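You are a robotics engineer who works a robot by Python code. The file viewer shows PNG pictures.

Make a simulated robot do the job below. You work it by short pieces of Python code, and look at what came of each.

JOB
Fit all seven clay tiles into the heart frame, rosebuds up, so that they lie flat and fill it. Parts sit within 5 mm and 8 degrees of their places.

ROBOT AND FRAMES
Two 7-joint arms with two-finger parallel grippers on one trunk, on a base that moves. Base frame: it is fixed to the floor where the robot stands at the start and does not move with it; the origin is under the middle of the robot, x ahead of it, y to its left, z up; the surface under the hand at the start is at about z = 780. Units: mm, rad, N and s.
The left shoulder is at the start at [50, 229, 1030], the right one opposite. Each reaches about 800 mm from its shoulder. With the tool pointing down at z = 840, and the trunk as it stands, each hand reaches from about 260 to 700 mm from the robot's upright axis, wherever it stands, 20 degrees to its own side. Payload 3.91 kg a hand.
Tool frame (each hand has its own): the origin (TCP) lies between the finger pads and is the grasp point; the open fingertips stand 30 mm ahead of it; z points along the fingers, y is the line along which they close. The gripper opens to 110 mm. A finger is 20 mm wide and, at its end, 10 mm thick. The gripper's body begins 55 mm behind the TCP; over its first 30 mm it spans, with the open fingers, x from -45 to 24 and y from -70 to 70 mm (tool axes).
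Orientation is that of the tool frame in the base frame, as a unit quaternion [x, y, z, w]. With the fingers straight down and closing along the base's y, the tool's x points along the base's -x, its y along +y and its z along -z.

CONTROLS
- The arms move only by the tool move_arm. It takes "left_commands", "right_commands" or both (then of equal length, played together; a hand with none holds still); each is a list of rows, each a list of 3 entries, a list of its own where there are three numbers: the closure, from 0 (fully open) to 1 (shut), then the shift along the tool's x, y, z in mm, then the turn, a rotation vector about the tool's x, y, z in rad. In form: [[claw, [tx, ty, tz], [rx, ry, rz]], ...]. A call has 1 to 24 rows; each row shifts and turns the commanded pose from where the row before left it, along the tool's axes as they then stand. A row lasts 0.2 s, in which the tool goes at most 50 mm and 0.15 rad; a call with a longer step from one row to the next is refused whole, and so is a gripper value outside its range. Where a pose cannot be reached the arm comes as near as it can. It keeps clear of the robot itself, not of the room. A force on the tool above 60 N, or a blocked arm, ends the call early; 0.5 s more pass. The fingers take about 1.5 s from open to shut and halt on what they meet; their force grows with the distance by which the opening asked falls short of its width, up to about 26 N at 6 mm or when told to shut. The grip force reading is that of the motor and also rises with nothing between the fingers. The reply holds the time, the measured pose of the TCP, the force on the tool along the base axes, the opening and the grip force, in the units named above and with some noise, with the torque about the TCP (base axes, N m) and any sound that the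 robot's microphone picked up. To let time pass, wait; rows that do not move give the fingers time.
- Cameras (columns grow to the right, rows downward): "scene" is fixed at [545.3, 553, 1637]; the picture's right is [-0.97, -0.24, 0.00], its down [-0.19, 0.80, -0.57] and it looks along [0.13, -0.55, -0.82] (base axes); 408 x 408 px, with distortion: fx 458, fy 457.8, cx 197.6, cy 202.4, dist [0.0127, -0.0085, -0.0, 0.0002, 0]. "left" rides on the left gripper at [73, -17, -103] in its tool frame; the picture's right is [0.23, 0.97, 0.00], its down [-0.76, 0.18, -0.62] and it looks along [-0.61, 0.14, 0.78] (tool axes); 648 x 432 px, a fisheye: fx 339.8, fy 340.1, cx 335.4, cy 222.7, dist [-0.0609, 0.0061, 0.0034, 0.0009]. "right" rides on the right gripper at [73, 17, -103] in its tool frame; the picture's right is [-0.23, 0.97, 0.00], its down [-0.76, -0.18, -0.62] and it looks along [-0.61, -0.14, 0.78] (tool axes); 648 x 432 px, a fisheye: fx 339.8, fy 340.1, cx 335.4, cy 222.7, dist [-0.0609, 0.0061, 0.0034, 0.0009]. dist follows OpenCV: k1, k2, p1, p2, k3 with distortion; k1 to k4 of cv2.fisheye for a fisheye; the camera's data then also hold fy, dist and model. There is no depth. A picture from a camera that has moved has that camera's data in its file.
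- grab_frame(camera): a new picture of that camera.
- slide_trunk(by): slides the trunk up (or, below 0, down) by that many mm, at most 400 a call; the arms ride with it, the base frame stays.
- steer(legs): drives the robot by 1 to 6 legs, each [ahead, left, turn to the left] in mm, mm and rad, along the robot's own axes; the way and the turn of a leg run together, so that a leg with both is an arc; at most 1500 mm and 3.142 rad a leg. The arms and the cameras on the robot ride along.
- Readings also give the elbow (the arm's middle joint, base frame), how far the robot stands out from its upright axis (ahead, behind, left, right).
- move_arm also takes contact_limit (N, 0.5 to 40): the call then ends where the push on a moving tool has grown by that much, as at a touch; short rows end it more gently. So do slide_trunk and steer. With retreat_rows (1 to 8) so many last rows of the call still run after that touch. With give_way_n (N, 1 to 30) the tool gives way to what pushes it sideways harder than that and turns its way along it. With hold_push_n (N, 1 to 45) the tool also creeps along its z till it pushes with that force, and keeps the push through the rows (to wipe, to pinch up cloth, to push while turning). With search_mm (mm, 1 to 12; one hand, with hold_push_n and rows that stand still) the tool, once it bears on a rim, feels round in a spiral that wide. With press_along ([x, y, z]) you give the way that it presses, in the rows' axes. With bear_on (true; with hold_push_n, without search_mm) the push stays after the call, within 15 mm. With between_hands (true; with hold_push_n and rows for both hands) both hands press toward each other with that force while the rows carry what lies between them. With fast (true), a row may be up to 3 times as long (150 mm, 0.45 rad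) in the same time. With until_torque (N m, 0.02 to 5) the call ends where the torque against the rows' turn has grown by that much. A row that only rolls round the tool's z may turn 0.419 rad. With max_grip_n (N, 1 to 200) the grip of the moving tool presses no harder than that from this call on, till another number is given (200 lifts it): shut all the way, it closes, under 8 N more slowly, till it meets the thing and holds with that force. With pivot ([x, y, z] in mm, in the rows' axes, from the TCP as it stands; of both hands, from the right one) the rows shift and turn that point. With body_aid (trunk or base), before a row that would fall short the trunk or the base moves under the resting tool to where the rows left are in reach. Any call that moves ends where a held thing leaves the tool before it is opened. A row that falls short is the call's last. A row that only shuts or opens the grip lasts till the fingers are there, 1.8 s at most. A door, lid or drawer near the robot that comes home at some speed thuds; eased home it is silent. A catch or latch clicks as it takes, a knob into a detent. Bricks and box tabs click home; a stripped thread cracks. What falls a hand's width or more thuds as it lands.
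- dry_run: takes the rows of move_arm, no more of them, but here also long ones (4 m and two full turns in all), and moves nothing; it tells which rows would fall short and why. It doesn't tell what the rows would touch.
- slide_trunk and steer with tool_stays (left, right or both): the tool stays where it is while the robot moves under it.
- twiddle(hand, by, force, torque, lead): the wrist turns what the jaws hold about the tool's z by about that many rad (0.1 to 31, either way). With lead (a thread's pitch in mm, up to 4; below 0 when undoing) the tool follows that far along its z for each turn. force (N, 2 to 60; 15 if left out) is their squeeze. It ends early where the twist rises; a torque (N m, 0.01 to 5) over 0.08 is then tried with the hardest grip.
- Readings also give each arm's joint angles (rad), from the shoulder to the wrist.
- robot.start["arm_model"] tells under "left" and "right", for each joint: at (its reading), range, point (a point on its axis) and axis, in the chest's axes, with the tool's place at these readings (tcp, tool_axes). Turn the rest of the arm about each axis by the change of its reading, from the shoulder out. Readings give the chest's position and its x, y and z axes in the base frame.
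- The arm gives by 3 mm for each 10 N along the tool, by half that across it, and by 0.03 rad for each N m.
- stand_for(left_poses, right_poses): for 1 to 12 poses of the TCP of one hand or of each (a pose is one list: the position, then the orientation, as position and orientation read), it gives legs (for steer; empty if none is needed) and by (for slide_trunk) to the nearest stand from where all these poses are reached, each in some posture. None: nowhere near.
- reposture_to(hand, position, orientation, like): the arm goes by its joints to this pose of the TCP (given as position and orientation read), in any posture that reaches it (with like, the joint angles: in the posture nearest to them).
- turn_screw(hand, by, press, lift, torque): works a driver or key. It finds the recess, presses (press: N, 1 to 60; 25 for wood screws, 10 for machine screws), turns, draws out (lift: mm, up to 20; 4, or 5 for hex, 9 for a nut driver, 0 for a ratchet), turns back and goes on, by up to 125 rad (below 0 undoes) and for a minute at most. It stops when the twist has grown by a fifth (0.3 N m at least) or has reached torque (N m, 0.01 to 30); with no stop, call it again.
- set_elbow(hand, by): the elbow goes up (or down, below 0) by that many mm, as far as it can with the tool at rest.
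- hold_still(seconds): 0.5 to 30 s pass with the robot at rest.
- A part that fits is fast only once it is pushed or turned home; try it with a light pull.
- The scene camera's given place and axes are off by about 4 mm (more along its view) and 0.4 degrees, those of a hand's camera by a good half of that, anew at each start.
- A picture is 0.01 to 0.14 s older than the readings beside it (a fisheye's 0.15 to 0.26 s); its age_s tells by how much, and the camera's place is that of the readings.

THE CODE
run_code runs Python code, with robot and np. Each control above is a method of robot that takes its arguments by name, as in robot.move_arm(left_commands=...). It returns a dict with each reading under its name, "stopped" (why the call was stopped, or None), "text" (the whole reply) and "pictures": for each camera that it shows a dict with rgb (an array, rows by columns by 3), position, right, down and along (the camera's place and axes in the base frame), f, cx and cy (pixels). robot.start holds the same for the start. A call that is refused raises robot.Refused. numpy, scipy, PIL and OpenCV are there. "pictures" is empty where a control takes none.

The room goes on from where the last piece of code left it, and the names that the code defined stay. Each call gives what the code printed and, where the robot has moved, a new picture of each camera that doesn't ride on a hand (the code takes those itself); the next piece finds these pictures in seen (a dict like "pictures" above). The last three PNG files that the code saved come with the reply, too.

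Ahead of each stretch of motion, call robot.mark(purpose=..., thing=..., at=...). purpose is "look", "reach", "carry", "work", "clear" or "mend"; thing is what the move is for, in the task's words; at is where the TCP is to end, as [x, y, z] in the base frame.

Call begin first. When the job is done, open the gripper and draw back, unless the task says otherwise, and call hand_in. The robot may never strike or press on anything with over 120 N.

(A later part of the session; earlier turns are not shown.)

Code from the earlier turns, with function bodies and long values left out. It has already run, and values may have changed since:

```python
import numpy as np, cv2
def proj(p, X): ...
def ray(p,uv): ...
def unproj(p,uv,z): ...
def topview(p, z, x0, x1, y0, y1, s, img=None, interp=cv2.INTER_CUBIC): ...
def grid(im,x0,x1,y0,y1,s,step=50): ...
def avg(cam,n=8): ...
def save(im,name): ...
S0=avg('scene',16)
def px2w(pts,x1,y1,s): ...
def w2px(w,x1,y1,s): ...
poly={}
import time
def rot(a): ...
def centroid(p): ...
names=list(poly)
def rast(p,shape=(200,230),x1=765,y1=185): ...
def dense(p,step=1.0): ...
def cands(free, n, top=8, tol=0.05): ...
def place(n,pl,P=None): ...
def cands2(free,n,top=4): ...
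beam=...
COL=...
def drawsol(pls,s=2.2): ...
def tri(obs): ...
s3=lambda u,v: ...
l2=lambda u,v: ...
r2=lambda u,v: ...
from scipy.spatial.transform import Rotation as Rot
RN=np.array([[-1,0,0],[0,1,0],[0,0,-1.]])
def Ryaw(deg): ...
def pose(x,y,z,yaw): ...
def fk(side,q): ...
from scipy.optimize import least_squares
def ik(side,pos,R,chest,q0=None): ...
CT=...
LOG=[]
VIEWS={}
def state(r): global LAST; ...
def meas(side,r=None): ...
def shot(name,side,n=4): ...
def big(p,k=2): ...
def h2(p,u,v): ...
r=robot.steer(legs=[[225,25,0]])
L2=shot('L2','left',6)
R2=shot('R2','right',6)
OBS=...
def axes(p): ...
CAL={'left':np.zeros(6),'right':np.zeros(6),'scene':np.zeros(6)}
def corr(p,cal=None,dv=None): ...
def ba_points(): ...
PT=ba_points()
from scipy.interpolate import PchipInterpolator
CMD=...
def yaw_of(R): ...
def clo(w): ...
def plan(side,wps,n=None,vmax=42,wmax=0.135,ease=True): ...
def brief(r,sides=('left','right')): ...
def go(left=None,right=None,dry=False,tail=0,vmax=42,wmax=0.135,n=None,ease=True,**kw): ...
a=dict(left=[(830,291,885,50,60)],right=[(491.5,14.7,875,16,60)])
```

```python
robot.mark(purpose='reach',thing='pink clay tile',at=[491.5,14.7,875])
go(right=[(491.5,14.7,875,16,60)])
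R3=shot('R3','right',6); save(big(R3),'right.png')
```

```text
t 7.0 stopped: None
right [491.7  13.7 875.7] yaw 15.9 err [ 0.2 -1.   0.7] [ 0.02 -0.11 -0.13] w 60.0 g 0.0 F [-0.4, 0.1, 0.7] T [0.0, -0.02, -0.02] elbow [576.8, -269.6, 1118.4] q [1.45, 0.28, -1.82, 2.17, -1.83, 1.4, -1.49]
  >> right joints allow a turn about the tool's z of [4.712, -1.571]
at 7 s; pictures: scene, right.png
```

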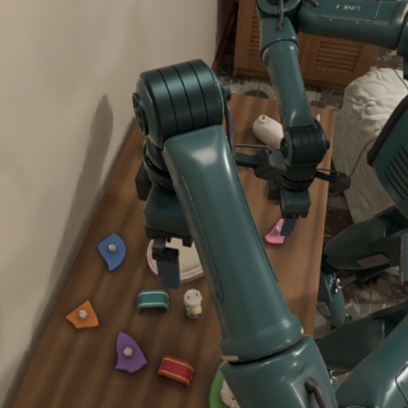

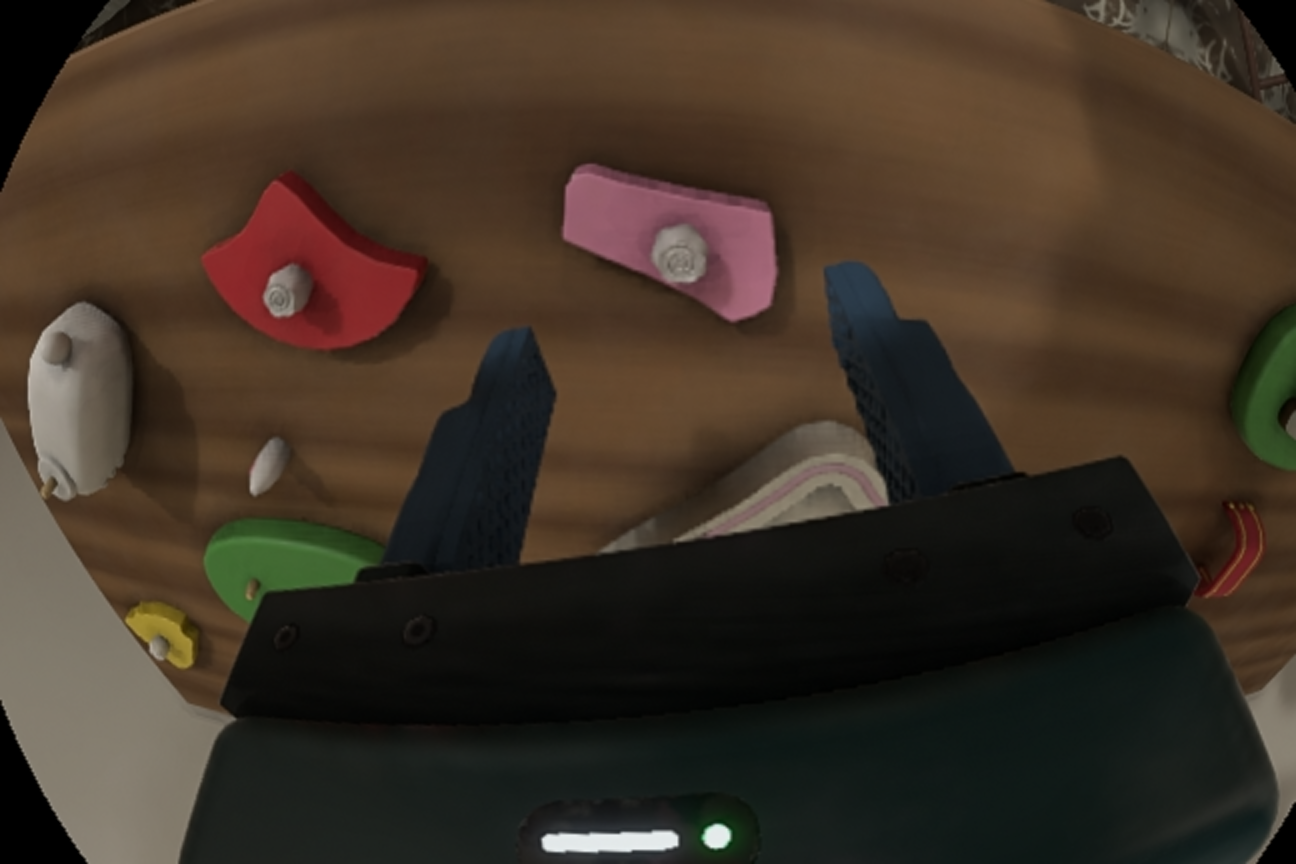

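```python
def crop(p,u0,v0,u1,v1,k,gamma=0.8,ticks=10):
    im=p['rgb'][v0:v1,u0:u1]; im=cv2.resize(np.clip((im/255)**gamma*255,0,255).astype(np.float32),None,fx=k,fy=k,interpolation=cv2.INTER_CUBIC)
    im=np.ascontiguousarray(np.clip(im,0,255).astype(np.uint8))
    for u in range((u0//ticks+1)*ticks,u1,ticks):
        c=int((u-u0+.5)*k); cv2.line(im,(c,0),(c,6),(255,255,0),1); cv2.putText(im,str(u),(c-12,18),0,0.35,(255,255,0),1)
    for v in range((v0//ticks+1)*ticks,v1,ticks):
        c=int((v-v0+.5)*k); cv2.line(im,(0,c),(6,c),(255,255,0),1); cv2.putText(im,str(v),(8,c+4),0,0.35,(255,255,0),1)
    return im
R3=shot('R3','right',12)
save(crop(R3,270,70,470,210,7),'a.png'); save(crop(R3,90,75,290,215,7),'b.png')
```

```text
at 7 s; pictures: a.png, b.png
```

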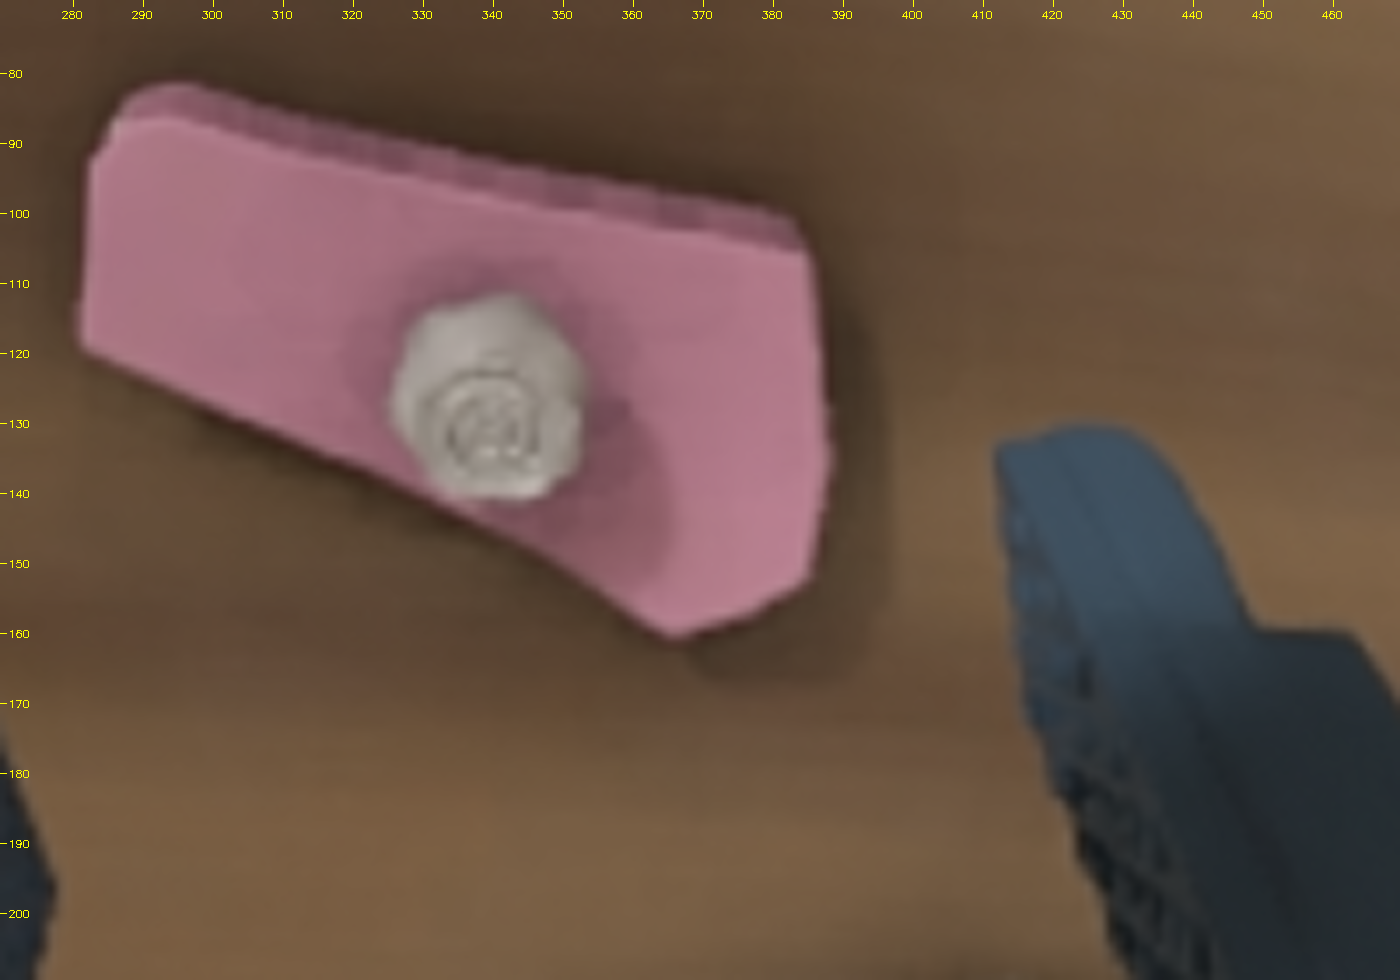

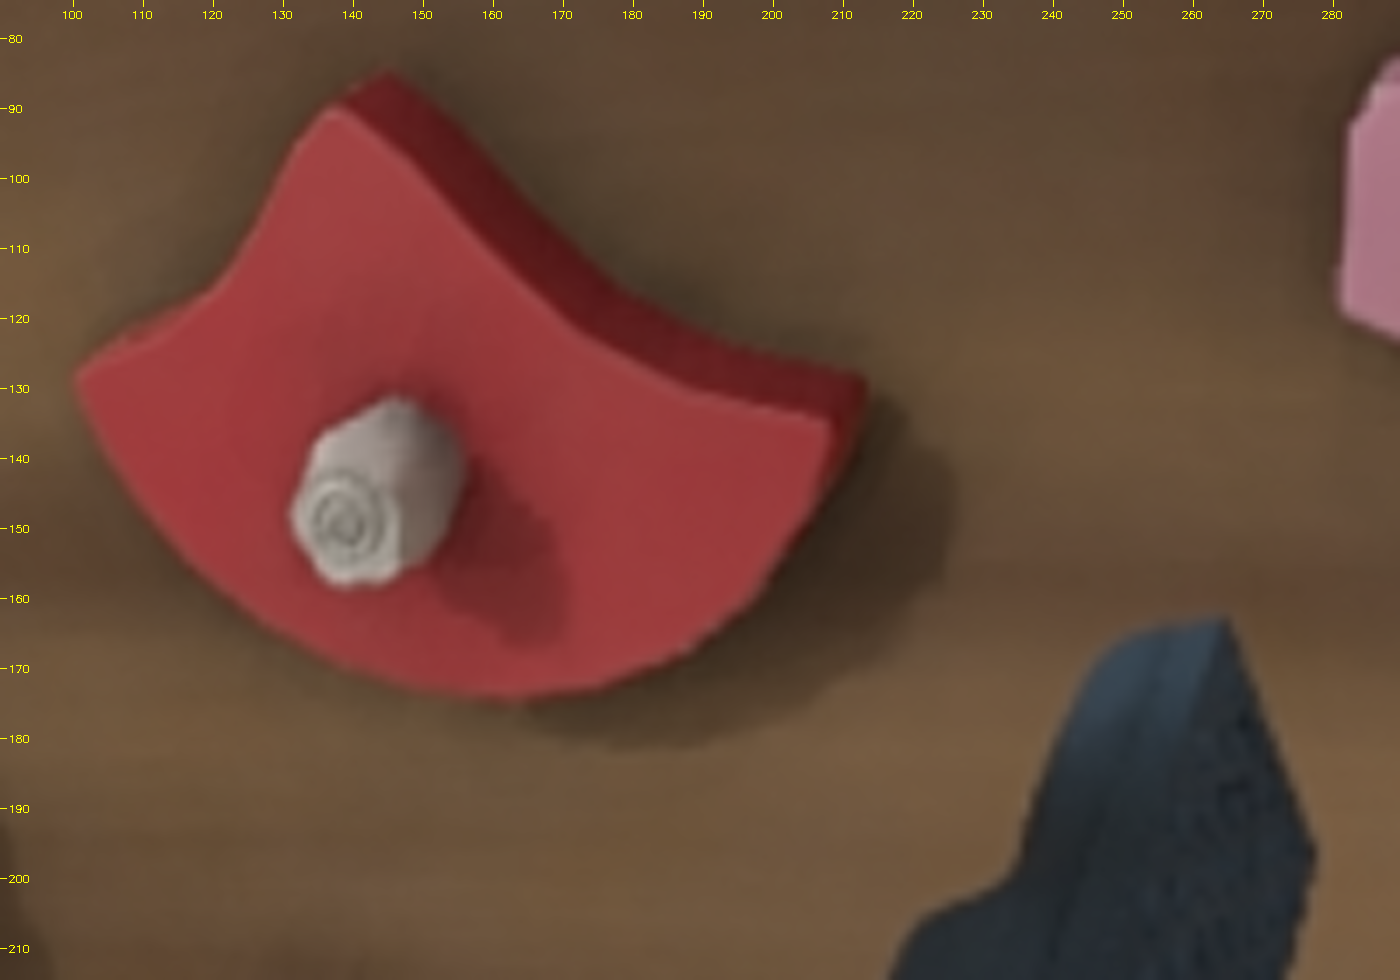

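```python
def toolcam(side,cal=None):
    p=dict(CT[side]); p['cam']=side; return corr(p,cal,np.zeros(6))
for k in CT:
    sg=1 if k=='left' else -1
    CT[k].update(position=np.array([73,-17*sg,-103.]),right=np.array([0.2268*sg,0.9739,0]),down=np.array([-0.7617,0.1774*sg,-0.6232]),along=np.array([-0.6069,0.1413*sg,0.7821]))
for w,obs in ((60,[(264.8,163.0),(277.7,197.3),(411.8,133)]),(109.7,[(221.3,175.3),(235.8,204.8),(460.8,127.3),(462.8,163.8)])):
    X=np.array([[10,-w/2,30],[-10,-w/2,30],[10,w/2,30],[-10,w/2,30]])[:len(obs)]
    print(w,proj(toolcam('right',np.zeros(6)),X).round(1).tolist(),proj(toolcam('right'),X).round(1).tolist(),obs)
w=110;X=np.array([[10,-w/2,30],[-10,-w/2,30],[10,w/2,30],[-10,w/2,30]])
print(proj(toolcam('left',np.zeros(6)),X).round(1).tolist(),proj(toolcam('left'),X).round(1).tolist())
save(np.hstack([crop(R2,190,150,260,220,8),crop(R2,440,110,510,180,8)]),'a.png')
save(np.hstack([crop(L2,170,110,240,180,8),crop(L2,425,160,495,230,8)]),'b.png')
```

```text
60 [[265.6, 163.8], [279.2, 199.1], [398.0, 136.1]] [[268.9, 162.3], [282.3, 197.4], [400.4, 135.3]] [(264.8, 163.0), (277.7, 197.3), (411.8, 133)]
109.7 [[218.1, 176.0], [233.6, 208.9], [452.3, 127.5], [454.7, 166.2]] [[221.5, 174.3], [236.7, 207.1], [454.1, 127.0], [456.3, 165.2]] [(221.3, 175.3), (235.8, 204.8), (460.8, 127.3), (462.8, 163.8)]
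[[218.2, 127.5], [215.8, 166.1], [453.0, 176.1], [437.5, 209.0]] [[213.5, 123.8], [211.2, 163.4], [453.4, 173.4], [437.6, 207.1]]
at 7 s; pictures: a.png, b.png
```

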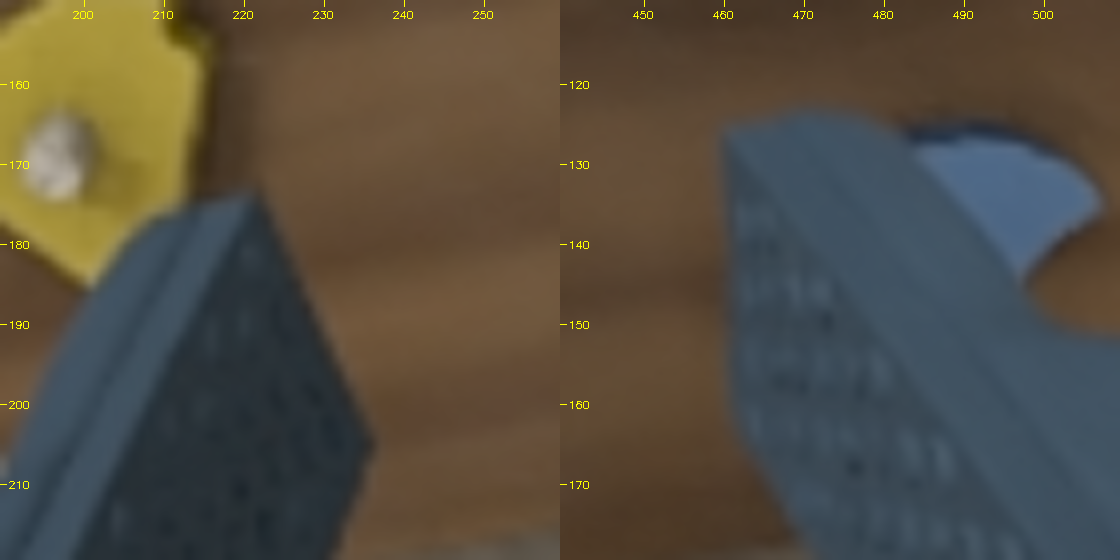

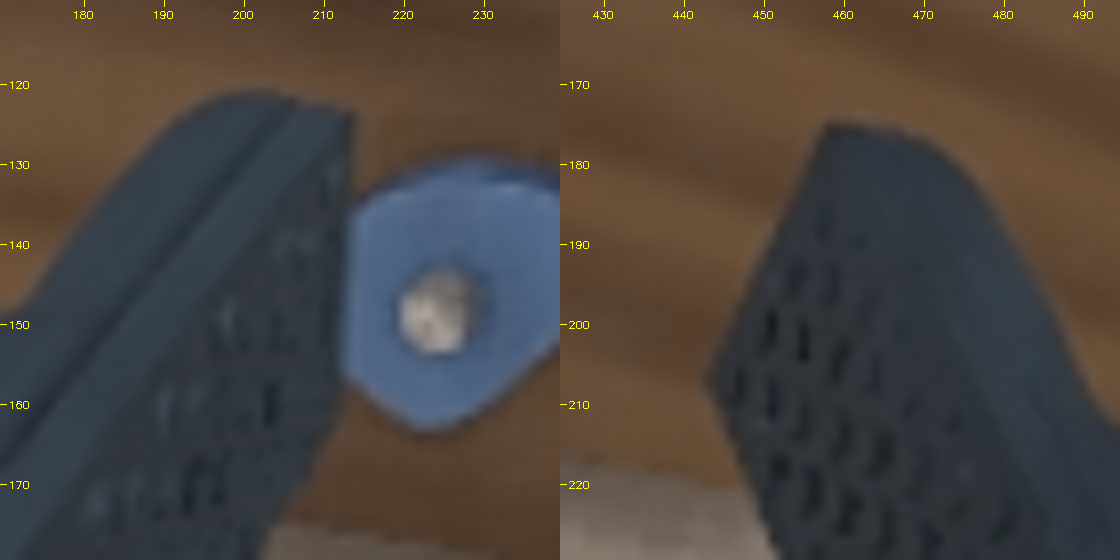

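```python
for i in range(4):
    p=robot.grab_frame(camera='right')['pictures']['right']; print(p['age_s'],p['position'],np.abs(p['rgb']-R3['rgb']).mean())
r=robot.hold_still(seconds=0.5); state(r); brief(r,['right'])
R3b=shot('R3b','right',12); print(R3b['position'],R3b['age_s'])
save(np.hstack([crop(R3,240,70,470,210,3),crop(R3b,240,70,470,210,3)]),'a.png')
print(np.abs(R3b['rgb']-R3['rgb']).mean())
```

```text
0.211 [417.7  10.3 977.3] 2.6020415
0.211 [417.7  10.3 977.3] 3.541042
0.211 [417.7  10.3 977.3] 2.1207108
0.211 [417.7  10.3 977.3] 1.7875961
t 7.5 stopped: None
right [491.6  13.7 875.7] yaw 15.9 err [ 0.1 -1.   0.7] [ 0.11  0.02 -0.13] w 60.0 g 0.0 F [0.4, 0.1, 0.6] T [-0.05, 0.01, -0.01] elbow [576.8, -269.6, 1118.4] q [1.45, 0.28, -1.82, 2.17, -1.83, 1.4, -1.49]
  >> left_mean force [-0.27, 0.14, 0.54]
  >> right_mean force [0.07, 0.24, -0.14]
[417.6  10.3 977.4] 0.186
1.6571313
at 8 s; pictures: scene, a.png
```

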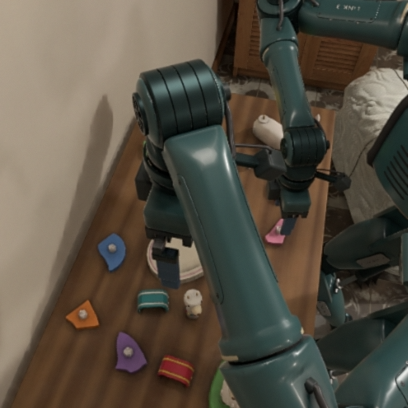

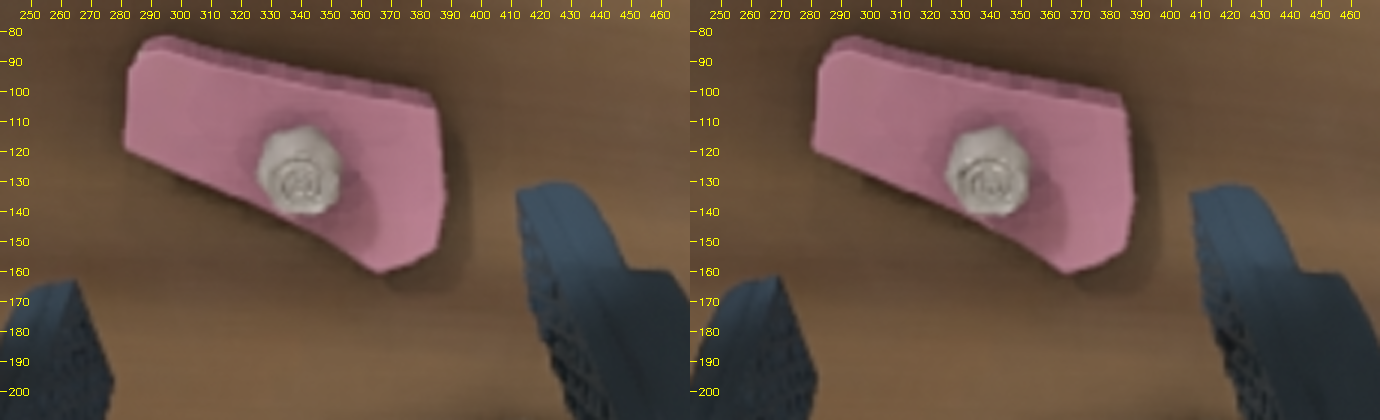

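```python
del VIEWS['R3']
save(np.hstack([crop(R3b,245,150,305,210,9),crop(R3b,390,120,450,180,9)]),'a.png')
ims=[]
for v in ['S0','L1','R1','L2','R2','R3b']:
    ims.append(grid(topview(corr(VIEWS[v]),790,550,770,-55,195,2.0),550,770,-55,195,2.0,50))
save(np.vstack([np.hstack(ims[:3]),np.hstack(ims[3:])]),'b.png')
save(crop(R3b,290,200,470,285,7),'c.png')
```

```text
at 8 s; pictures: a.png, b.png, c.png
```

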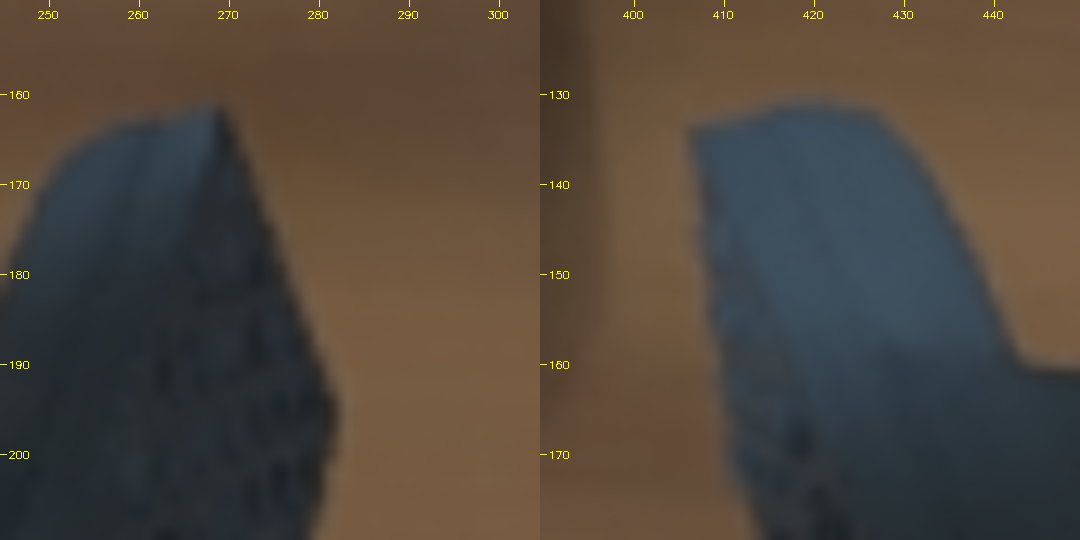

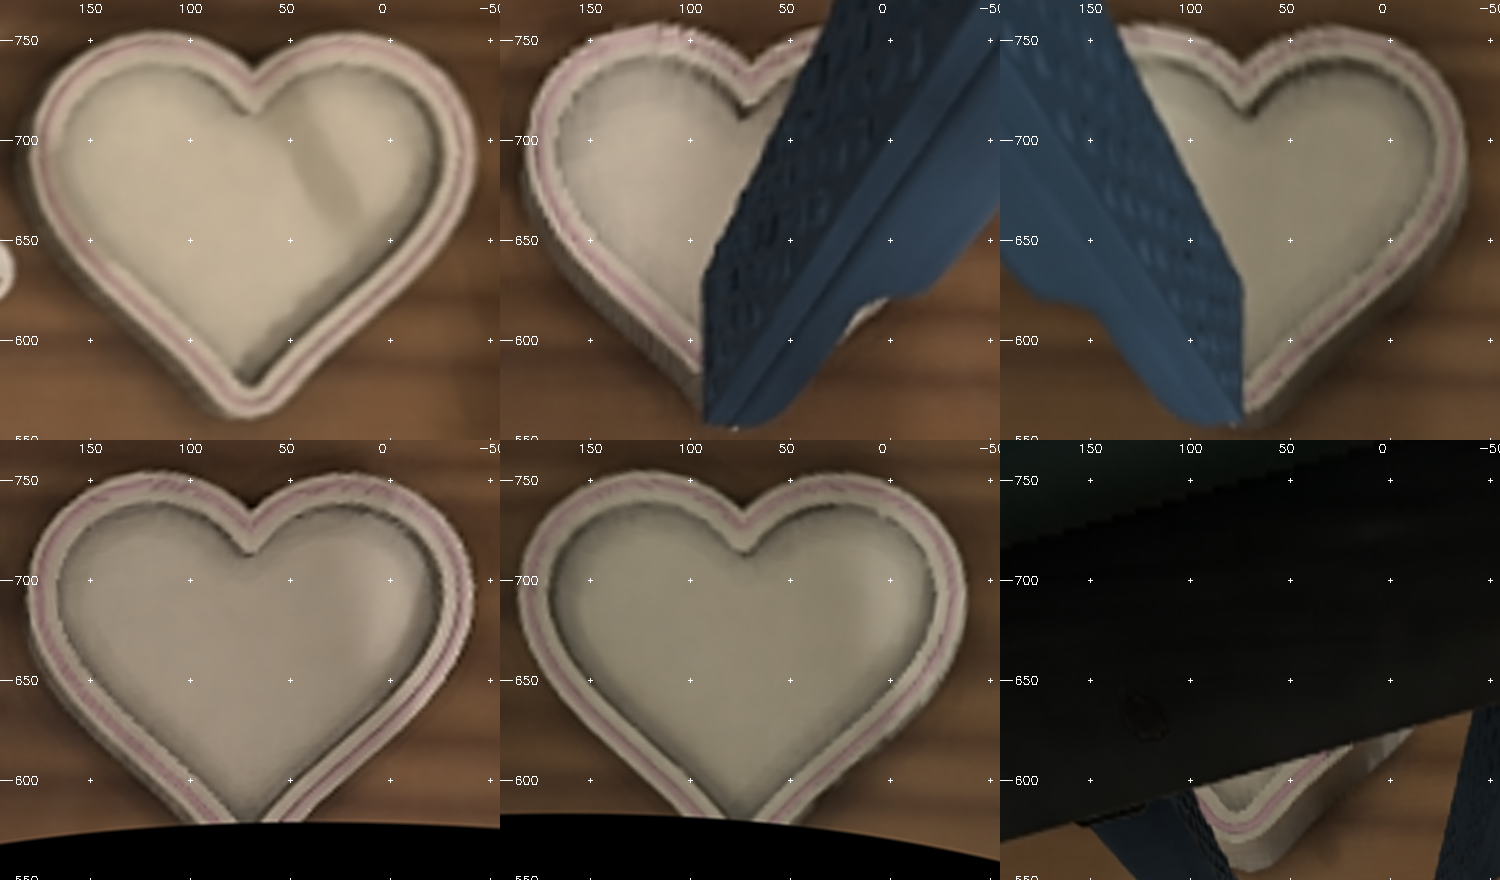

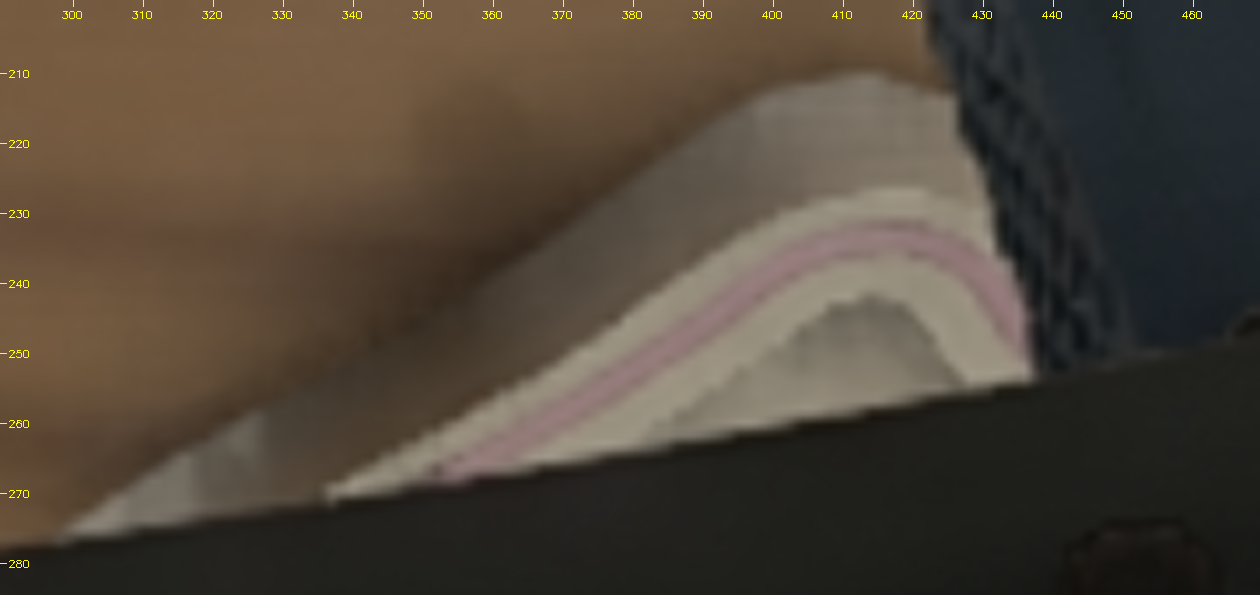

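```python
from scipy.ndimage import map_coordinates, gaussian_filter1d
def resamp(P,step=1.5):
    Q=np.vstack([P,P[:1]]); s=np.r_[0,np.cumsum(np.linalg.norm(np.diff(Q,axis=0),axis=1))]
    u=np.linspace(0,s[-1],int(s[-1]/step),endpoint=False); Q=np.stack([np.interp(u,s,Q[:,i]) for i in (0,1)],-1)
    if np.sum(Q[:,0]*np.roll(Q[:,1],-1)-Q[:,1]*np.roll(Q[:,0],-1))<0: Q=Q[::-1]
    return Q
def normals(P,sg=1.0):
    Q=gaussian_filter1d(P,sg,axis=0,mode='wrap'); t=np.roll(Q,-1,0)-np.roll(Q,1,0); t/=np.linalg.norm(t,axis=1,keepdims=True)
    return np.stack([t[:,1],-t[:,0]],-1)
def samp(im,uv,order=1):
    return np.stack([map_coordinates(im[...,c],[uv[...,1],uv[...,0]],order=order,mode='nearest') for c in range(3)],-1)
def gripmask(p):
    m=np.zeros(p['rgb'].shape[:2],np.uint8)
    if p['cam']=='scene': return m
    tc=toolcam(p['cam']); h=p['width']/2+0.6
    def hull(X):
        uv=proj(tc,np.array(X,float)); cv2.fillConvexPoly(m,cv2.convexHull(np.round(uv).astype(np.int32)),1)
    for sg in (-1,1):
        hull([[x,sg*y,z] for x in (-10.5,10.5) for y in (h,h+11) for z in (30.5,5)])
        hull([[x,sg*y,z] for x in (-11,11) for y in (h,h+18) for z in (6,-25)])
        hull([[x,sg*y,z] for x in (-11,11) for y in (h,h+20) for z in (-25,-58)])
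    if p['cam']=='right': cv2.fillPoly(m,[np.array([(128,290),(280,276),(440,251),(565,224),(604,290),(648,432),(60,432)])],1)
    else: cv2.fillPoly(m,[np.array([(105,227),(230,252),(380,277),(556,295),(620,432),(0,432),(55,270)])],1)
    m[p['rgb'].sum(-1)<12]=1; m[:2]=1; m[-2:]=1; m[:,:2]=1; m[:,-2:]=1
    return cv2.dilate(m,np.ones((5,5),np.uint8))
def detect(p,c,X,N3,kind,win=3.0,thick=11,mask=None):
    """X: 3D samples, N3: outward normals. returns idx, uv, mm per px"""
    uv=proj(c,X); T3=np.cross([0,0,1.],N3); t=proj(c,X+T3*.2)-uv; t/=np.linalg.norm(t,axis=1,keepdims=True)
    n=np.stack([t[:,1],-t[:,0]],-1); dn=(proj(c,X+N3*.2)-uv)/.2; sgn=np.sign((n*dn).sum(1)); n*=sgn[:,None]; ppm=(n*dn).sum(1)
    band=((proj(c,X-[0,0,thick])-uv)*n).sum(1)
    o=np.arange(-win-2.5,win+2.51,0.25)
    G=uv[:,None,None,:]+o[None,:,None,None]*n[:,None,None,:]+np.array([-.8,0,.8])[None,None,:,None]*t[:,None,None,:]
    I=samp(p['rgb'],G).mean(2)
    if mask is None:
        if 'mask' not in p: p['mask']=gripmask(p)
        mask=p['mask']
    H_,W_=mask.shape; g=np.round(G[:,:,1]).astype(int); inb=(g[...,0]>=0)&(g[...,0]<W_)&(g[...,1]>=0)&(g[...,1]<H_)
    bad=(~inb|(mask[g[...,1].clip(0,H_-1),g[...,0].clip(0,W_-1)]>0))[:,np.abs(o)<=win].any(1)
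    if kind=='stripe':
        v=(I[...,0]+I[...,2]*0.5-1.5*I[...,1])/I.mean(-1).mean(-1,keepdims=True)
        k=max(2,int(round(np.median(ppm)*3.5/0.25))); vs=gaussian_filter1d(v,max(2,k/3),axis=1,mode='nearest')
        sc=vs-0.5*(vs[:,np.clip(np.arange(len(o))-k,0,None)]+vs[:,np.clip(np.arange(len(o))+k,None,len(o)-1)]); thr=0.012
    else:
        d=gaussian_filter1d(I,2.0,axis=1,order=1,mode='nearest')*4
        sc=np.linalg.norm(d,axis=-1)/np.sqrt(I.mean((1,2))[:,None]/80); thr=3
        if kind=='dark': sc=-d.mean(-1); thr=2
        if kind=='light': sc=d.mean(-1); thr=2
    idx=[];out=[]
    ins=np.where(np.abs(o)<=win)[0]
    for j in np.where(~bad)[0]:
        s=sc[j]; pk=[i for i in ins if s[i]>=s[i-1] and s[i]>s[i+1] and s[i]>thr]
        if not pk: continue
        mx=max(s[i] for i in pk)
        if kind=='tile':
            if 0.7<band[j]<3.0: continue
            i=[i for i in pk if s[i]>0.4*mx][0]
        else: i=max(pk,key=lambda i:s[i])
        e=0.5*(s[i-1]-s[i+1])/(s[i-1]-2*s[i]+s[i+1]); idx.append(j); out.append(uv[j]+(o[i]+e*.25)*n[j])
    idx=np.array(idx,int); return idx,np.array(out).reshape(-1,2),1/ppm[idx]
def lift(P,z): return np.c_[P,np.full(len(P),z)]
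Z={'top':785.0,'rim':793.5}
CUR={}
# start curves: the scene tracing, carried through the corrected scene camera
for n in names:
    CUR[n]=dict(P=resamp(unproj(corr(S0),proj(S0,lift(poly[n],790)),Z['top'])[:,:2]),z='top',kind='tile')
sp=[(588,930),(550,915),(500,862),(430,790),(340,707),(250,615),(185,540),(140,455),(122,370),(135,280),(190,195),(275,137),(370,117),(460,128),(530,162),(595,213),(660,163),(730,130),(810,120),(900,138),(980,190),(1035,275),(1057,370),(1045,460),(1000,545),(920,630),(830,708),(740,790),(670,865),(625,915)]
CUR['stripe']=dict(P=resamp(unproj(corr(S0),proj(S0,lift(px2w(sp,780,200,4.5),790)),Z['rim'])[:,:2]),z='rim',kind='stripe')
def c7(pts,u0,v0,k): return np.array(pts)/k-.5+[u0,v0]
pk=c7([(118,118),(170,116),(290,152),(520,203),(808,256),(820,370),(831,460),(811,577),(750,612),(675,639),(560,572),(440,503),(250,420),(80,346),(90,160)],270,70,7)-[0.4,0]
rd=c7([(336,106),(410,165),(490,250),(580,335),(690,389),(832,420),(815,500),(755,598),(690,652),(600,686),(510,699),(400,682),(290,640),(190,565),(120,470),(74,378),(130,345),(215,292),(255,235),(292,152)],90,75,7)-[0.4,0]
CUR['pink']['P']=resamp(unproj(corr(R3b),pk,Z['top'])[:,:2]); CUR['red']['P']=resamp(unproj(corr(R3b),rd,Z['top'])[:,:2])
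OBS['k_red']['R3b']=np.array([143.3,144.8]); OBS['k_pink']['R3b']=np.array([338.9,126.3]); OBS['k_yellow']['R3b']=np.array([79,323.3])
del OBS['c_red']
FING=[('right',60,-1,10,(269,161.5)),('right',60,-1,-10,(282.4,195.5)),('right',60,1,10,(405.7,133.7)),
('right',109.7,-1,10,(221.2,173.2)),('right',109.7,-1,-10,(236.3,205)),('right',109.7,1,10,(459.6,125.8)),('right',109.7,1,-10,(461.5,163.5)),
('left',110,-1,10,(214,123.6)),('left',110,-1,-10,(211.7,161.5)),('left',110,1,10,(457.7,174.6)),('left',110,1,-10,(442.3,206.5))]
FG=np.zeros(3)
USE={c:['S0','L0','R0','L1','R1','L2','R2','R3b'] for c in CUR}
def redetect(win=2.5):
    for cn,cu in CUR.items():
        cu['N']=normals(cu['P']); cu['obs']={}
        for v in USE[cn]:
            p=VIEWS[v]; c=corr(p); X=lift(cu['P'],Z[cu['z']])
            if np.min(((X-c['position'])@c['along'])/np.linalg.norm(X-c['position'],axis=1))<0.1: continue
            o=detect(p,c,X,lift(cu['N'],0),cu['kind'],win)
            if len(o[0])>12: cu['obs'][v]=o
def curve_d(cu,C,z):
    D=np.zeros((len(cu['obs']),len(cu['P']))); W=D.copy()
    for a,(v,(idx,uv,mpp)) in enumerate(cu['obs'].items()):
        D[a,idx]=((unproj(C[v],uv,z)[:,:2]-cu['P'][idx])*cu['N'][idx]).sum(1); W[a,idx]=1/(mpp*0.9)
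    return D,W
def ba(verbose=True):
    global FG
    vs=sorted({v for k in OBS for v in OBS[k]}|{v for cu in CUR.values() for v in cu['obs']}); ks=list(OBS); cams=['left','right','scene']; zs=list(Z)
    X0=np.array([tri([(corr(VIEWS[v]),uv) for v,uv in OBS[k].items()])[0] for k in ks])
    nv=len(vs)
    def un(x): return x[:18].reshape(3,6),x[18:21],x[21:21+len(zs)],x[21+len(zs):21+len(zs)+6*nv].reshape(-1,6),x[21+len(zs)+6*nv:].reshape(-1,3)
    def f(x):
        c,fg,z,d,X=un(x); C={v:corr(VIEWS[v],c[cams.index(VIEWS[v]['cam'])],d[i]) for i,v in enumerate(vs)}
        r=[np.ravel([(proj(C[v],X[j])-uv)/0.6 for j,k in enumerate(ks) for v,uv in OBS[k].items()])]
        TC={s:toolcam(s,c[i]) for i,s in enumerate(cams[:2])}
        r.append(np.ravel([(proj(TC[s],[x_*(1+fg[2]/10),sg*(w/2+fg[0]),30+fg[1]])-uv)/0.6 for s,w,sg,x_,uv in FING]))
        for cu in CUR.values():
            if len(cu['obs'])<2: continue
            D,W=curve_d(cu,C,z[zs.index(cu['z'])]); m=(D*W*W).sum(0)/np.maximum((W*W).sum(0),1e-9); r.append(((D-m)*W)[W>0])
        r+=[(c/np.array([[1.7]*3+[3.5]*3]*2+[[3]*3+[6]*3])).ravel(),(d/np.array([.5]*3+[1.]*3)).ravel(),fg/[1.5,0.5,1]]
        return np.concatenate(r)
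    x0=np.r_[np.ravel([CAL[c] for c in cams]),FG,[Z[k] for k in zs],np.ravel([VIEWS[v].get('dv',np.zeros(6)) for v in vs]),X0.ravel()]
    s=least_squares(f,x0,loss='soft_l1',max_nfev=12)
    c,FG,z,d,X=un(s.x)
    for i,cn in enumerate(cams): CAL[cn]=c[i]
    for i,v in enumerate(vs): VIEWS[v]['dv']=d[i]
    for i,k in enumerate(zs): Z[k]=z[i]
    PT.update(dict(zip(ks,X)))
    if verbose:
        sd=np.sqrt(np.diag(np.linalg.inv(s.jac.T@s.jac)))
        print('rms',np.sqrt(np.mean(s.fun**2)).round(2),'cal',c.round(1).tolist(),'fg',FG.round(1),'z',z.round(1),sd[21:21+len(zs)].round(1))
        print({v:d[i].round(1).tolist() for i,v in enumerate(vs)})
def update_shapes(sm=0.8):
    for cn,cu in CUR.items():
        if not cu['obs']: continue
        C={v:corr(VIEWS[v]) for v in cu['obs']}; D,W=curve_d(cu,C,Z[cu['z']]); W2=W**4
        for it in range(3):
            m=(D*W2).sum(0)/np.maximum(W2.sum(0),1e-9); W2=W**4/(1+((D-m)*W/0.8)**2)
        w=W2.sum(0); ok=w>0; ww=np.minimum(w,np.median(w[ok]))
        num=gaussian_filter1d(m*ww,sm,mode='wrap')+1e-3*gaussian_filter1d(m*ww,5,mode='wrap'); den=gaussian_filter1d(ww,sm,mode='wrap')+1e-3*gaussian_filter1d(ww,5,mode='wrap')
        cu['P']=resamp(gaussian_filter1d(cu['P']+cu['N']*(num/np.maximum(den,1e-9))[:,None],0.5,axis=0,mode='wrap'))
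t=time.time()
for it in range(3):
    redetect(2.5); ba(it==2); update_shapes()
redetect(2)
print(time.time()-t,{k:v.round(1).tolist() for k,v in PT.items()})
def overlay(p,c,Xs,u0,v0,u1,v1,k,gamma=0.8):
    im=crop(p,u0,v0,u1,v1,k,gamma,20)
    for X in Xs:
        for q in (proj(c,X)-[u0,v0]+.5)*k:
            if abs(q).max()<1e4: cv2.circle(im,(int(q[0]*16),int(q[1]*16)),16,(0,255,255),-1,cv2.LINE_AA,4)
    return im
Xs=[lift(cu['P'],Z[cu['z']]) for cu in CUR.values()]
save(overlay(R3b,corr(R3b),Xs,90,70,450,280,4),'a.png'); save(overlay(L2,corr(L2),Xs,20,0,400,200,4),'b.png')
```

```text
rms 0.3 cal [[-0.4, 0.7, 3.6, -1.6, 0.5, -1.2], [-2.6, 0.8, -0.8, -5.2, 1.2, -4.2], [0.4, -0.1, 4.0, 0.7, 5.7, -2.7]] fg [ 1.1 -0.  -0.3] z [790.1 799.8] [1.4 1.4]
{'L0': [0.3, 0.3, -0.7, 0.1, 0.1, 0.8], 'L1': [0.6, 0.1, 0.7, 0.5, -1.6, 0.3], 'L2': [-0.5, -0.3, -0.2, -0.5, 0.7, -1.2], 'R0': [0.4, 0.3, 0.4, -0.3, -0.8, 0.3], 'R1': [-0.0, -0.8, 0.3, -0.8, -0.3, -0.3], 'R2': [-0.5, 0.5, 0.2, 0.3, 0.4, -0.4], 'R3b': [-0.3, -0.3, -1.1, 0.5, 0.8, 0.6], 'S0': [-0.0, -0.0, -0.1, -0.0, 0.1, -0.0]}
155.78530097007751 {'k_red': [503.1, -115.5, 798.1], 'k_pink': [491.7, 13.0, 798.6], 'k_yellow': [762.5, -336.6, 797.0], 'k_green': [816.0, -147.0, 797.5], 'k_blue': [821.8, 140.4, 799.3], 'k_orange': [828.1, 288.8, 799.2], 'k_purple': [721.1, 335.4, 799.1], 'f_yel': [692.0, -113.7, 796.7], 'f_pink': [667.3, -110.6, 797.2], 'f_white': [655.9, -115.4, 796.6], 'c_red': [466.6, -115.6, 784.0], 't_fr': [893.9, -402.4, 777.1], 't_nr': [396.5, -402.2, 775.9], 't_nl': [393.3, 701.9, 770.3], 'tail': [507.4, 297.6, 885.1]}
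at 8 s; pictures: a.png, b.png
```

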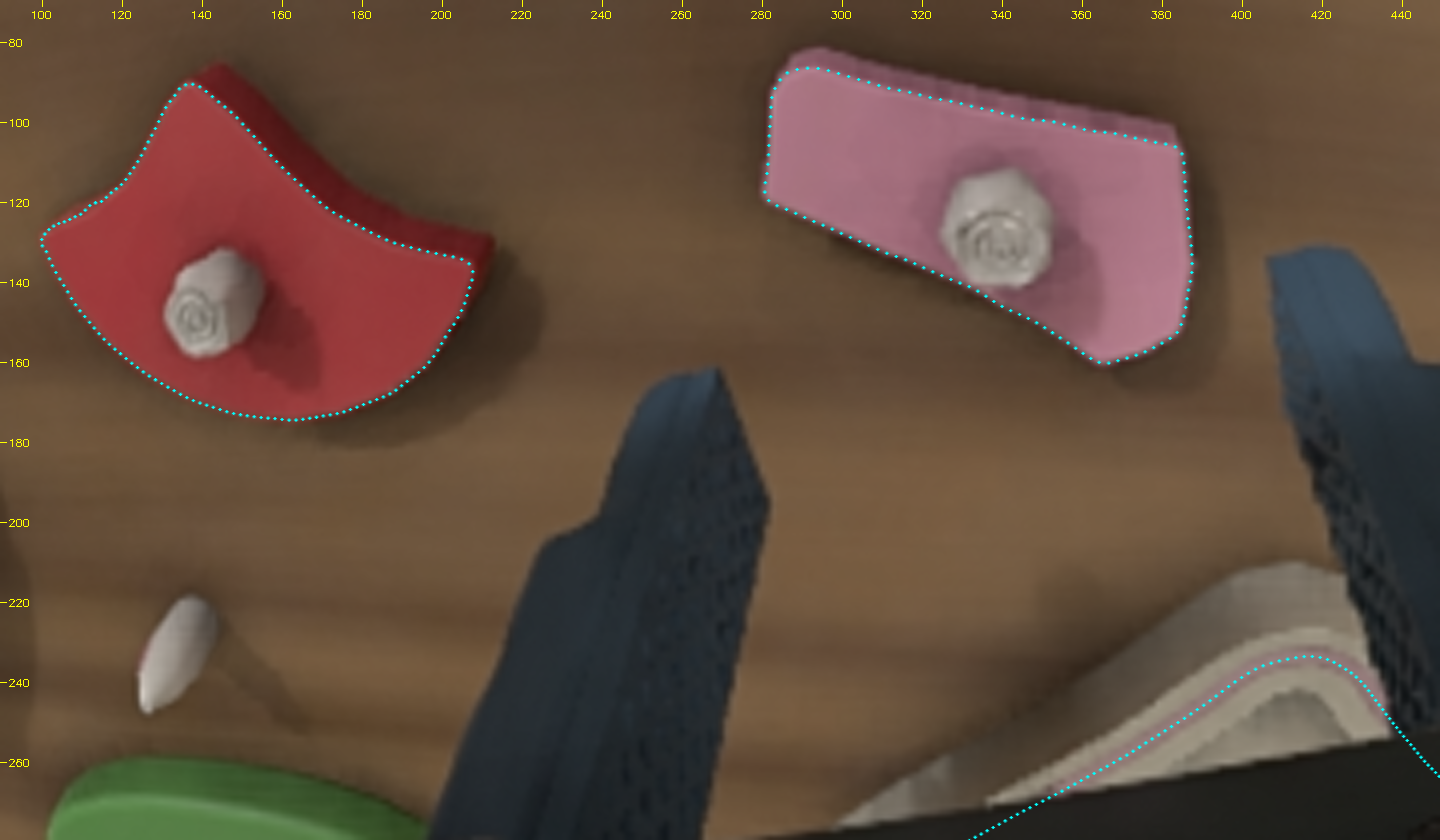

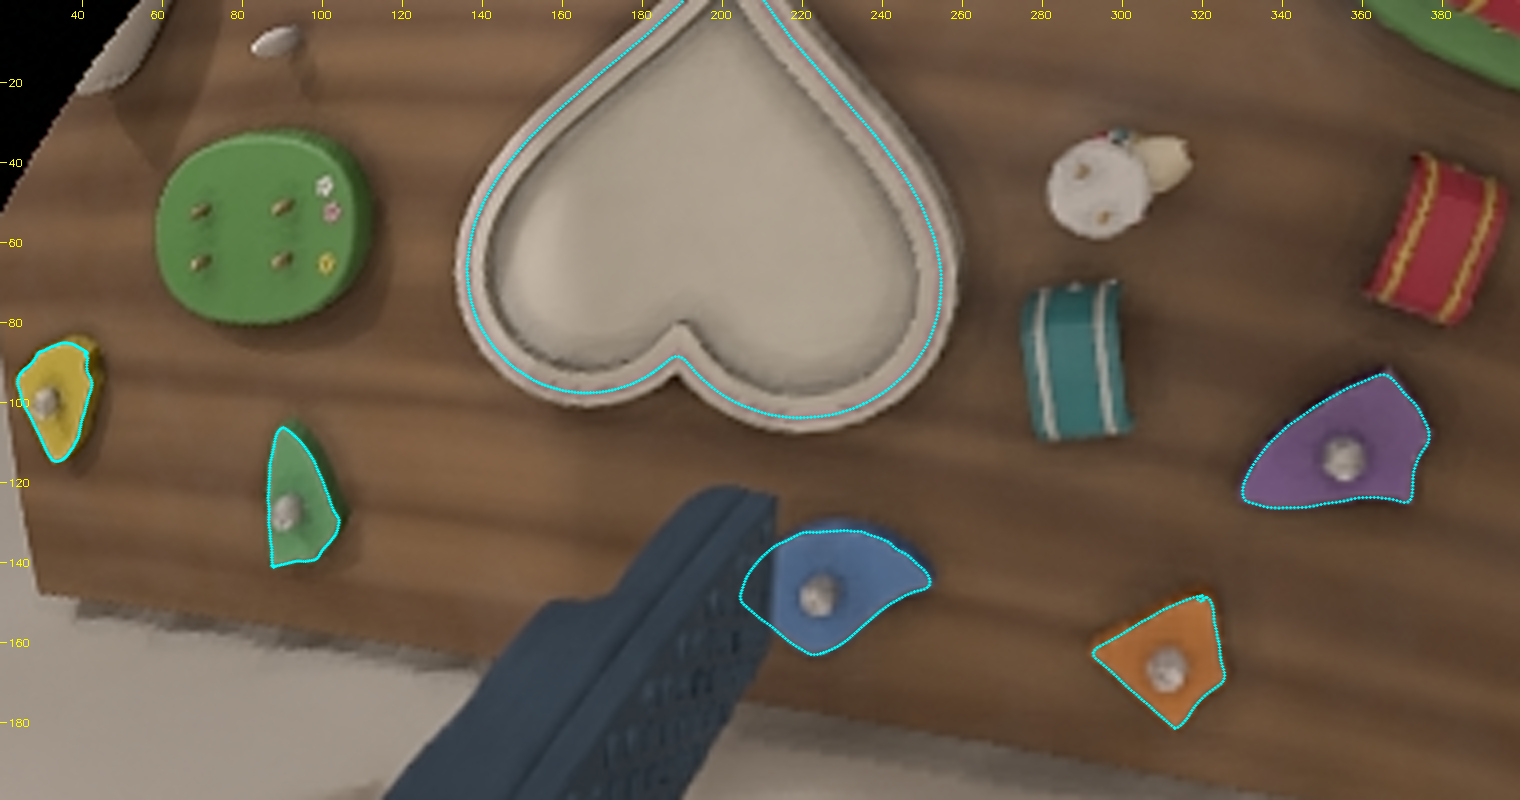

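```python
def offset_curve(P,d,s=8):
    lo=P.min(0)-30; sz=((P.max(0)+30-lo)*s).astype(int); m=np.zeros((sz[1],sz[0]),np.uint8)
    cv2.fillPoly(m,[np.round((P-lo)*s*16).astype(np.int32)],1,shift=4)
    dt=(cv2.distanceTransform(m,cv2.DIST_L2,5 if 0 else cv2.DIST_MASK_PRECISE)-cv2.distanceTransform(1-m,cv2.DIST_L2,cv2.DIST_MASK_PRECISE))/s
    cs,_=cv2.findContours((dt>d).astype(np.uint8),cv2.RETR_EXTERNAL,cv2.CHAIN_APPROX_NONE)
    c=max(cs,key=len)[:,0,:]/s+lo
    return resamp(gaussian_filter1d(c,3,axis=0,mode='wrap'))
st=CUR['stripe']['P']
inner=offset_curve(st,6.5); Ni=normals(inner)
for v in ['S0','L2','R2','R3b','L1','R1']:
    p=VIEWS[v]; c=corr(p); idx,uv,mpp=detect(p,c,lift(inner,Z['rim']),-lift(Ni,0),'dark',2.5)
    d=((unproj(c,uv,Z['rim'])[:,:2]-inner[idx])*Ni[idx]).sum(1)
    away=((inner[idx]-c['position'][:2])*Ni[idx]).sum(1)<0
    print(v,len(idx),'near-side walls',np.percentile(d[away],[25,50,75]).round(2) if away.any() else None,'far',np.percentile(d[~away],[25,50,75]).round(2) if (~away).any() else None)
class SDF:
    def __init__(s,P,k=6,pad=25):
        s.k=k; s.lo=P.min(0)-pad; sz=((P.max(0)+pad-s.lo)*k).astype(int); m=np.zeros((sz[1],sz[0]),np.uint8)
        cv2.fillPoly(m,[np.round((P-s.lo)*k*16).astype(np.int32)],1,shift=4)
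        from scipy.spatial import cKDTree
        g=np.stack(np.meshgrid(np.arange(sz[0]),np.arange(sz[1])),-1)/k+s.lo
        d=cKDTree(resamp(P,0.15)).query(g.reshape(-1,2))[0].reshape(m.shape); s.d=np.where(m>0,-d,d)
    def __call__(s,X):
        q=(X-s.lo)*s.k; return map_coordinates(s.d,[q[...,1],q[...,0]],order=1,mode='nearest')
KN={n:PT['k_'+n][:2].copy() for n in names}
SH={n:CUR[n]['P']-KN[n] for n in names}
LAY={}
for n in names:
    a,x,y=beam[0][1][n]; c=centroid(SH[n]); LAY[n]=np.r_[np.array([x-4,y+2])-rot(np.radians(a))@c,a].astype(float)
def tf(P,l): return P@rot(np.radians(l[2])).T+l[:2]
def itf(X,l): return (X-l[:2])@rot(np.radians(l[2]))
def layout(inner,fixed={},gw=None,gt=None,wt=1.0):
    F={n:SDF(SH[n],4) for n in names}; FW=SDF(inner,4); fr=[n for n in names if n not in fixed]
    def gaps(L):
        out={}
        for n in names:
            X=tf(SH[n],L[n]); G=np.array([-FW(X)]+[F[m](itf(X,L[m])) if m!=n else np.full(len(X),99.) for m in names]); out[n]=G
        return out
    L=dict(LAY); L.update(fixed); g=np.array([1.,2.])
    for it in range(6):
        G=gaps(L); asg={n:np.argmin(G[n],0) for n in names}; ok={n:(np.sort(G[n],0)[1]>np.maximum(4.5,G[n].min(0)+1.5))|(G[n].min(0)<0.5) for n in names}
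        def f(x):
            LL=dict(L); LL.update({n:x[3*i:3*i+3] for i,n in enumerate(fr)}); G=gaps(LL); a=x[-2] if gw is None else gw; b=x[-1] if gt is None else gt
            return np.concatenate([((G[n][asg[n],np.arange(len(asg[n]))]-np.where(asg[n]==0,a,b))*np.where(asg[n]==0,1.4,wt))[ok[n]] for n in names]+[1e-3*(x[-2:]-g)])
        s=least_squares(f,np.r_[np.ravel([L[n] for n in fr]),g],loss='soft_l1',f_scale=0.7,diff_step=None,x_scale=1.0,max_nfev=20)
        L.update({n:s.x[3*i:3*i+3] for i,n in enumerate(fr)}); g=s.x[-2:]
    G=gaps(L); print('gaps wall/tile',g.round(2),'rms',np.sqrt(np.mean(s.fun**2)).round(2))
    for n in names: print(n,L[n].round(1),{(['wall']+names)[k]:round(float(G[n][k].min()),1) for k in range(8) if G[n][k].min()<5})
    return L
def drawlay(L,inner,s=5,extra=[]):
    im=np.full((int(190*s),int(220*s),3),255,np.uint8); W=lambda P:[np.round(w2px(P,755,182,s)*16).astype(np.int32)]
    cv2.polylines(im,W(inner),True,(0,0,0),1,cv2.LINE_AA,4)
    for n in L:
        cv2.fillPoly(im,W(tf(SH[n],L[n])),COL[n],cv2.LINE_AA,4)
        cv2.polylines(im,W(L[n][:2]+8*np.c_[np.cos(np.arange(0,6.3,.3)),np.sin(np.arange(0,6.3,.3))]),True,(255,255,255),2,cv2.LINE_AA,4)
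    for P in extra: cv2.polylines(im,W(P),True,(0,0,0),1,cv2.LINE_AA,4)
    return im
t=time.time(); LAY=layout(inner); print(time.time()-t)
save(drawlay(LAY,inner),'a.png')
```

```text
S0 344 near-side walls [-1.62 -1.48 -1.35] far [-2.42 -2.25 -2.1 ]
L2 346 near-side walls [-1.91 -1.76 -1.61] far [-2.17 -1.96 -1.8 ]
R2 343 near-side walls [-1.9  -1.83 -1.63] far [-2.19 -2.06 -1.9 ]
R3b 21 near-side walls [-1.5  -1.32 -1.19] far None
L1 170 near-side walls [-1.99 -1.83 -1.38] far [-2.64 -2.21 -1.99]
R1 197 near-side walls [-1.91 -1.56 -1.18] far [-2.51 -2.17 -1.89]
gaps wall/tile [3.21 0.87] rms 0.46
orange [624.9  52.2 256.5] {'wall': 2.9, 'yellow': 0.3, 'purple': 0.8, 'pink': 0.4}
blue [708.2  23.  154.4] {'wall': 2.6, 'yellow': 0.3, 'purple': 0.5}
green [656.  127.5 229.9] {'wall': 2.3, 'yellow': 0.3, 'pink': 0.7, 'red': 0.6}
yellow [674.2  72.2 245. ] {'wall': 4.6, 'orange': 0.3, 'blue': 0.3, 'green': 0.2, 'purple': 0.3, 'pink': 1.0, 'red': -0.1}
purple [663.7  10.7   1.6] {'wall': 2.8, 'orange': 0.8, 'blue': 0.5, 'yellow': 0.3}
pink [611.3  85.5 324.8] {'wall': 2.9, 'orange': 0.4, 'green': 0.7, 'yellow': 0.9}
red [706.9 125.2  32.1] {'wall': 2.9, 'green': 0.6, 'yellow': -0.1}
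18.620768785476685
at 8 s; pictures: a.png
```

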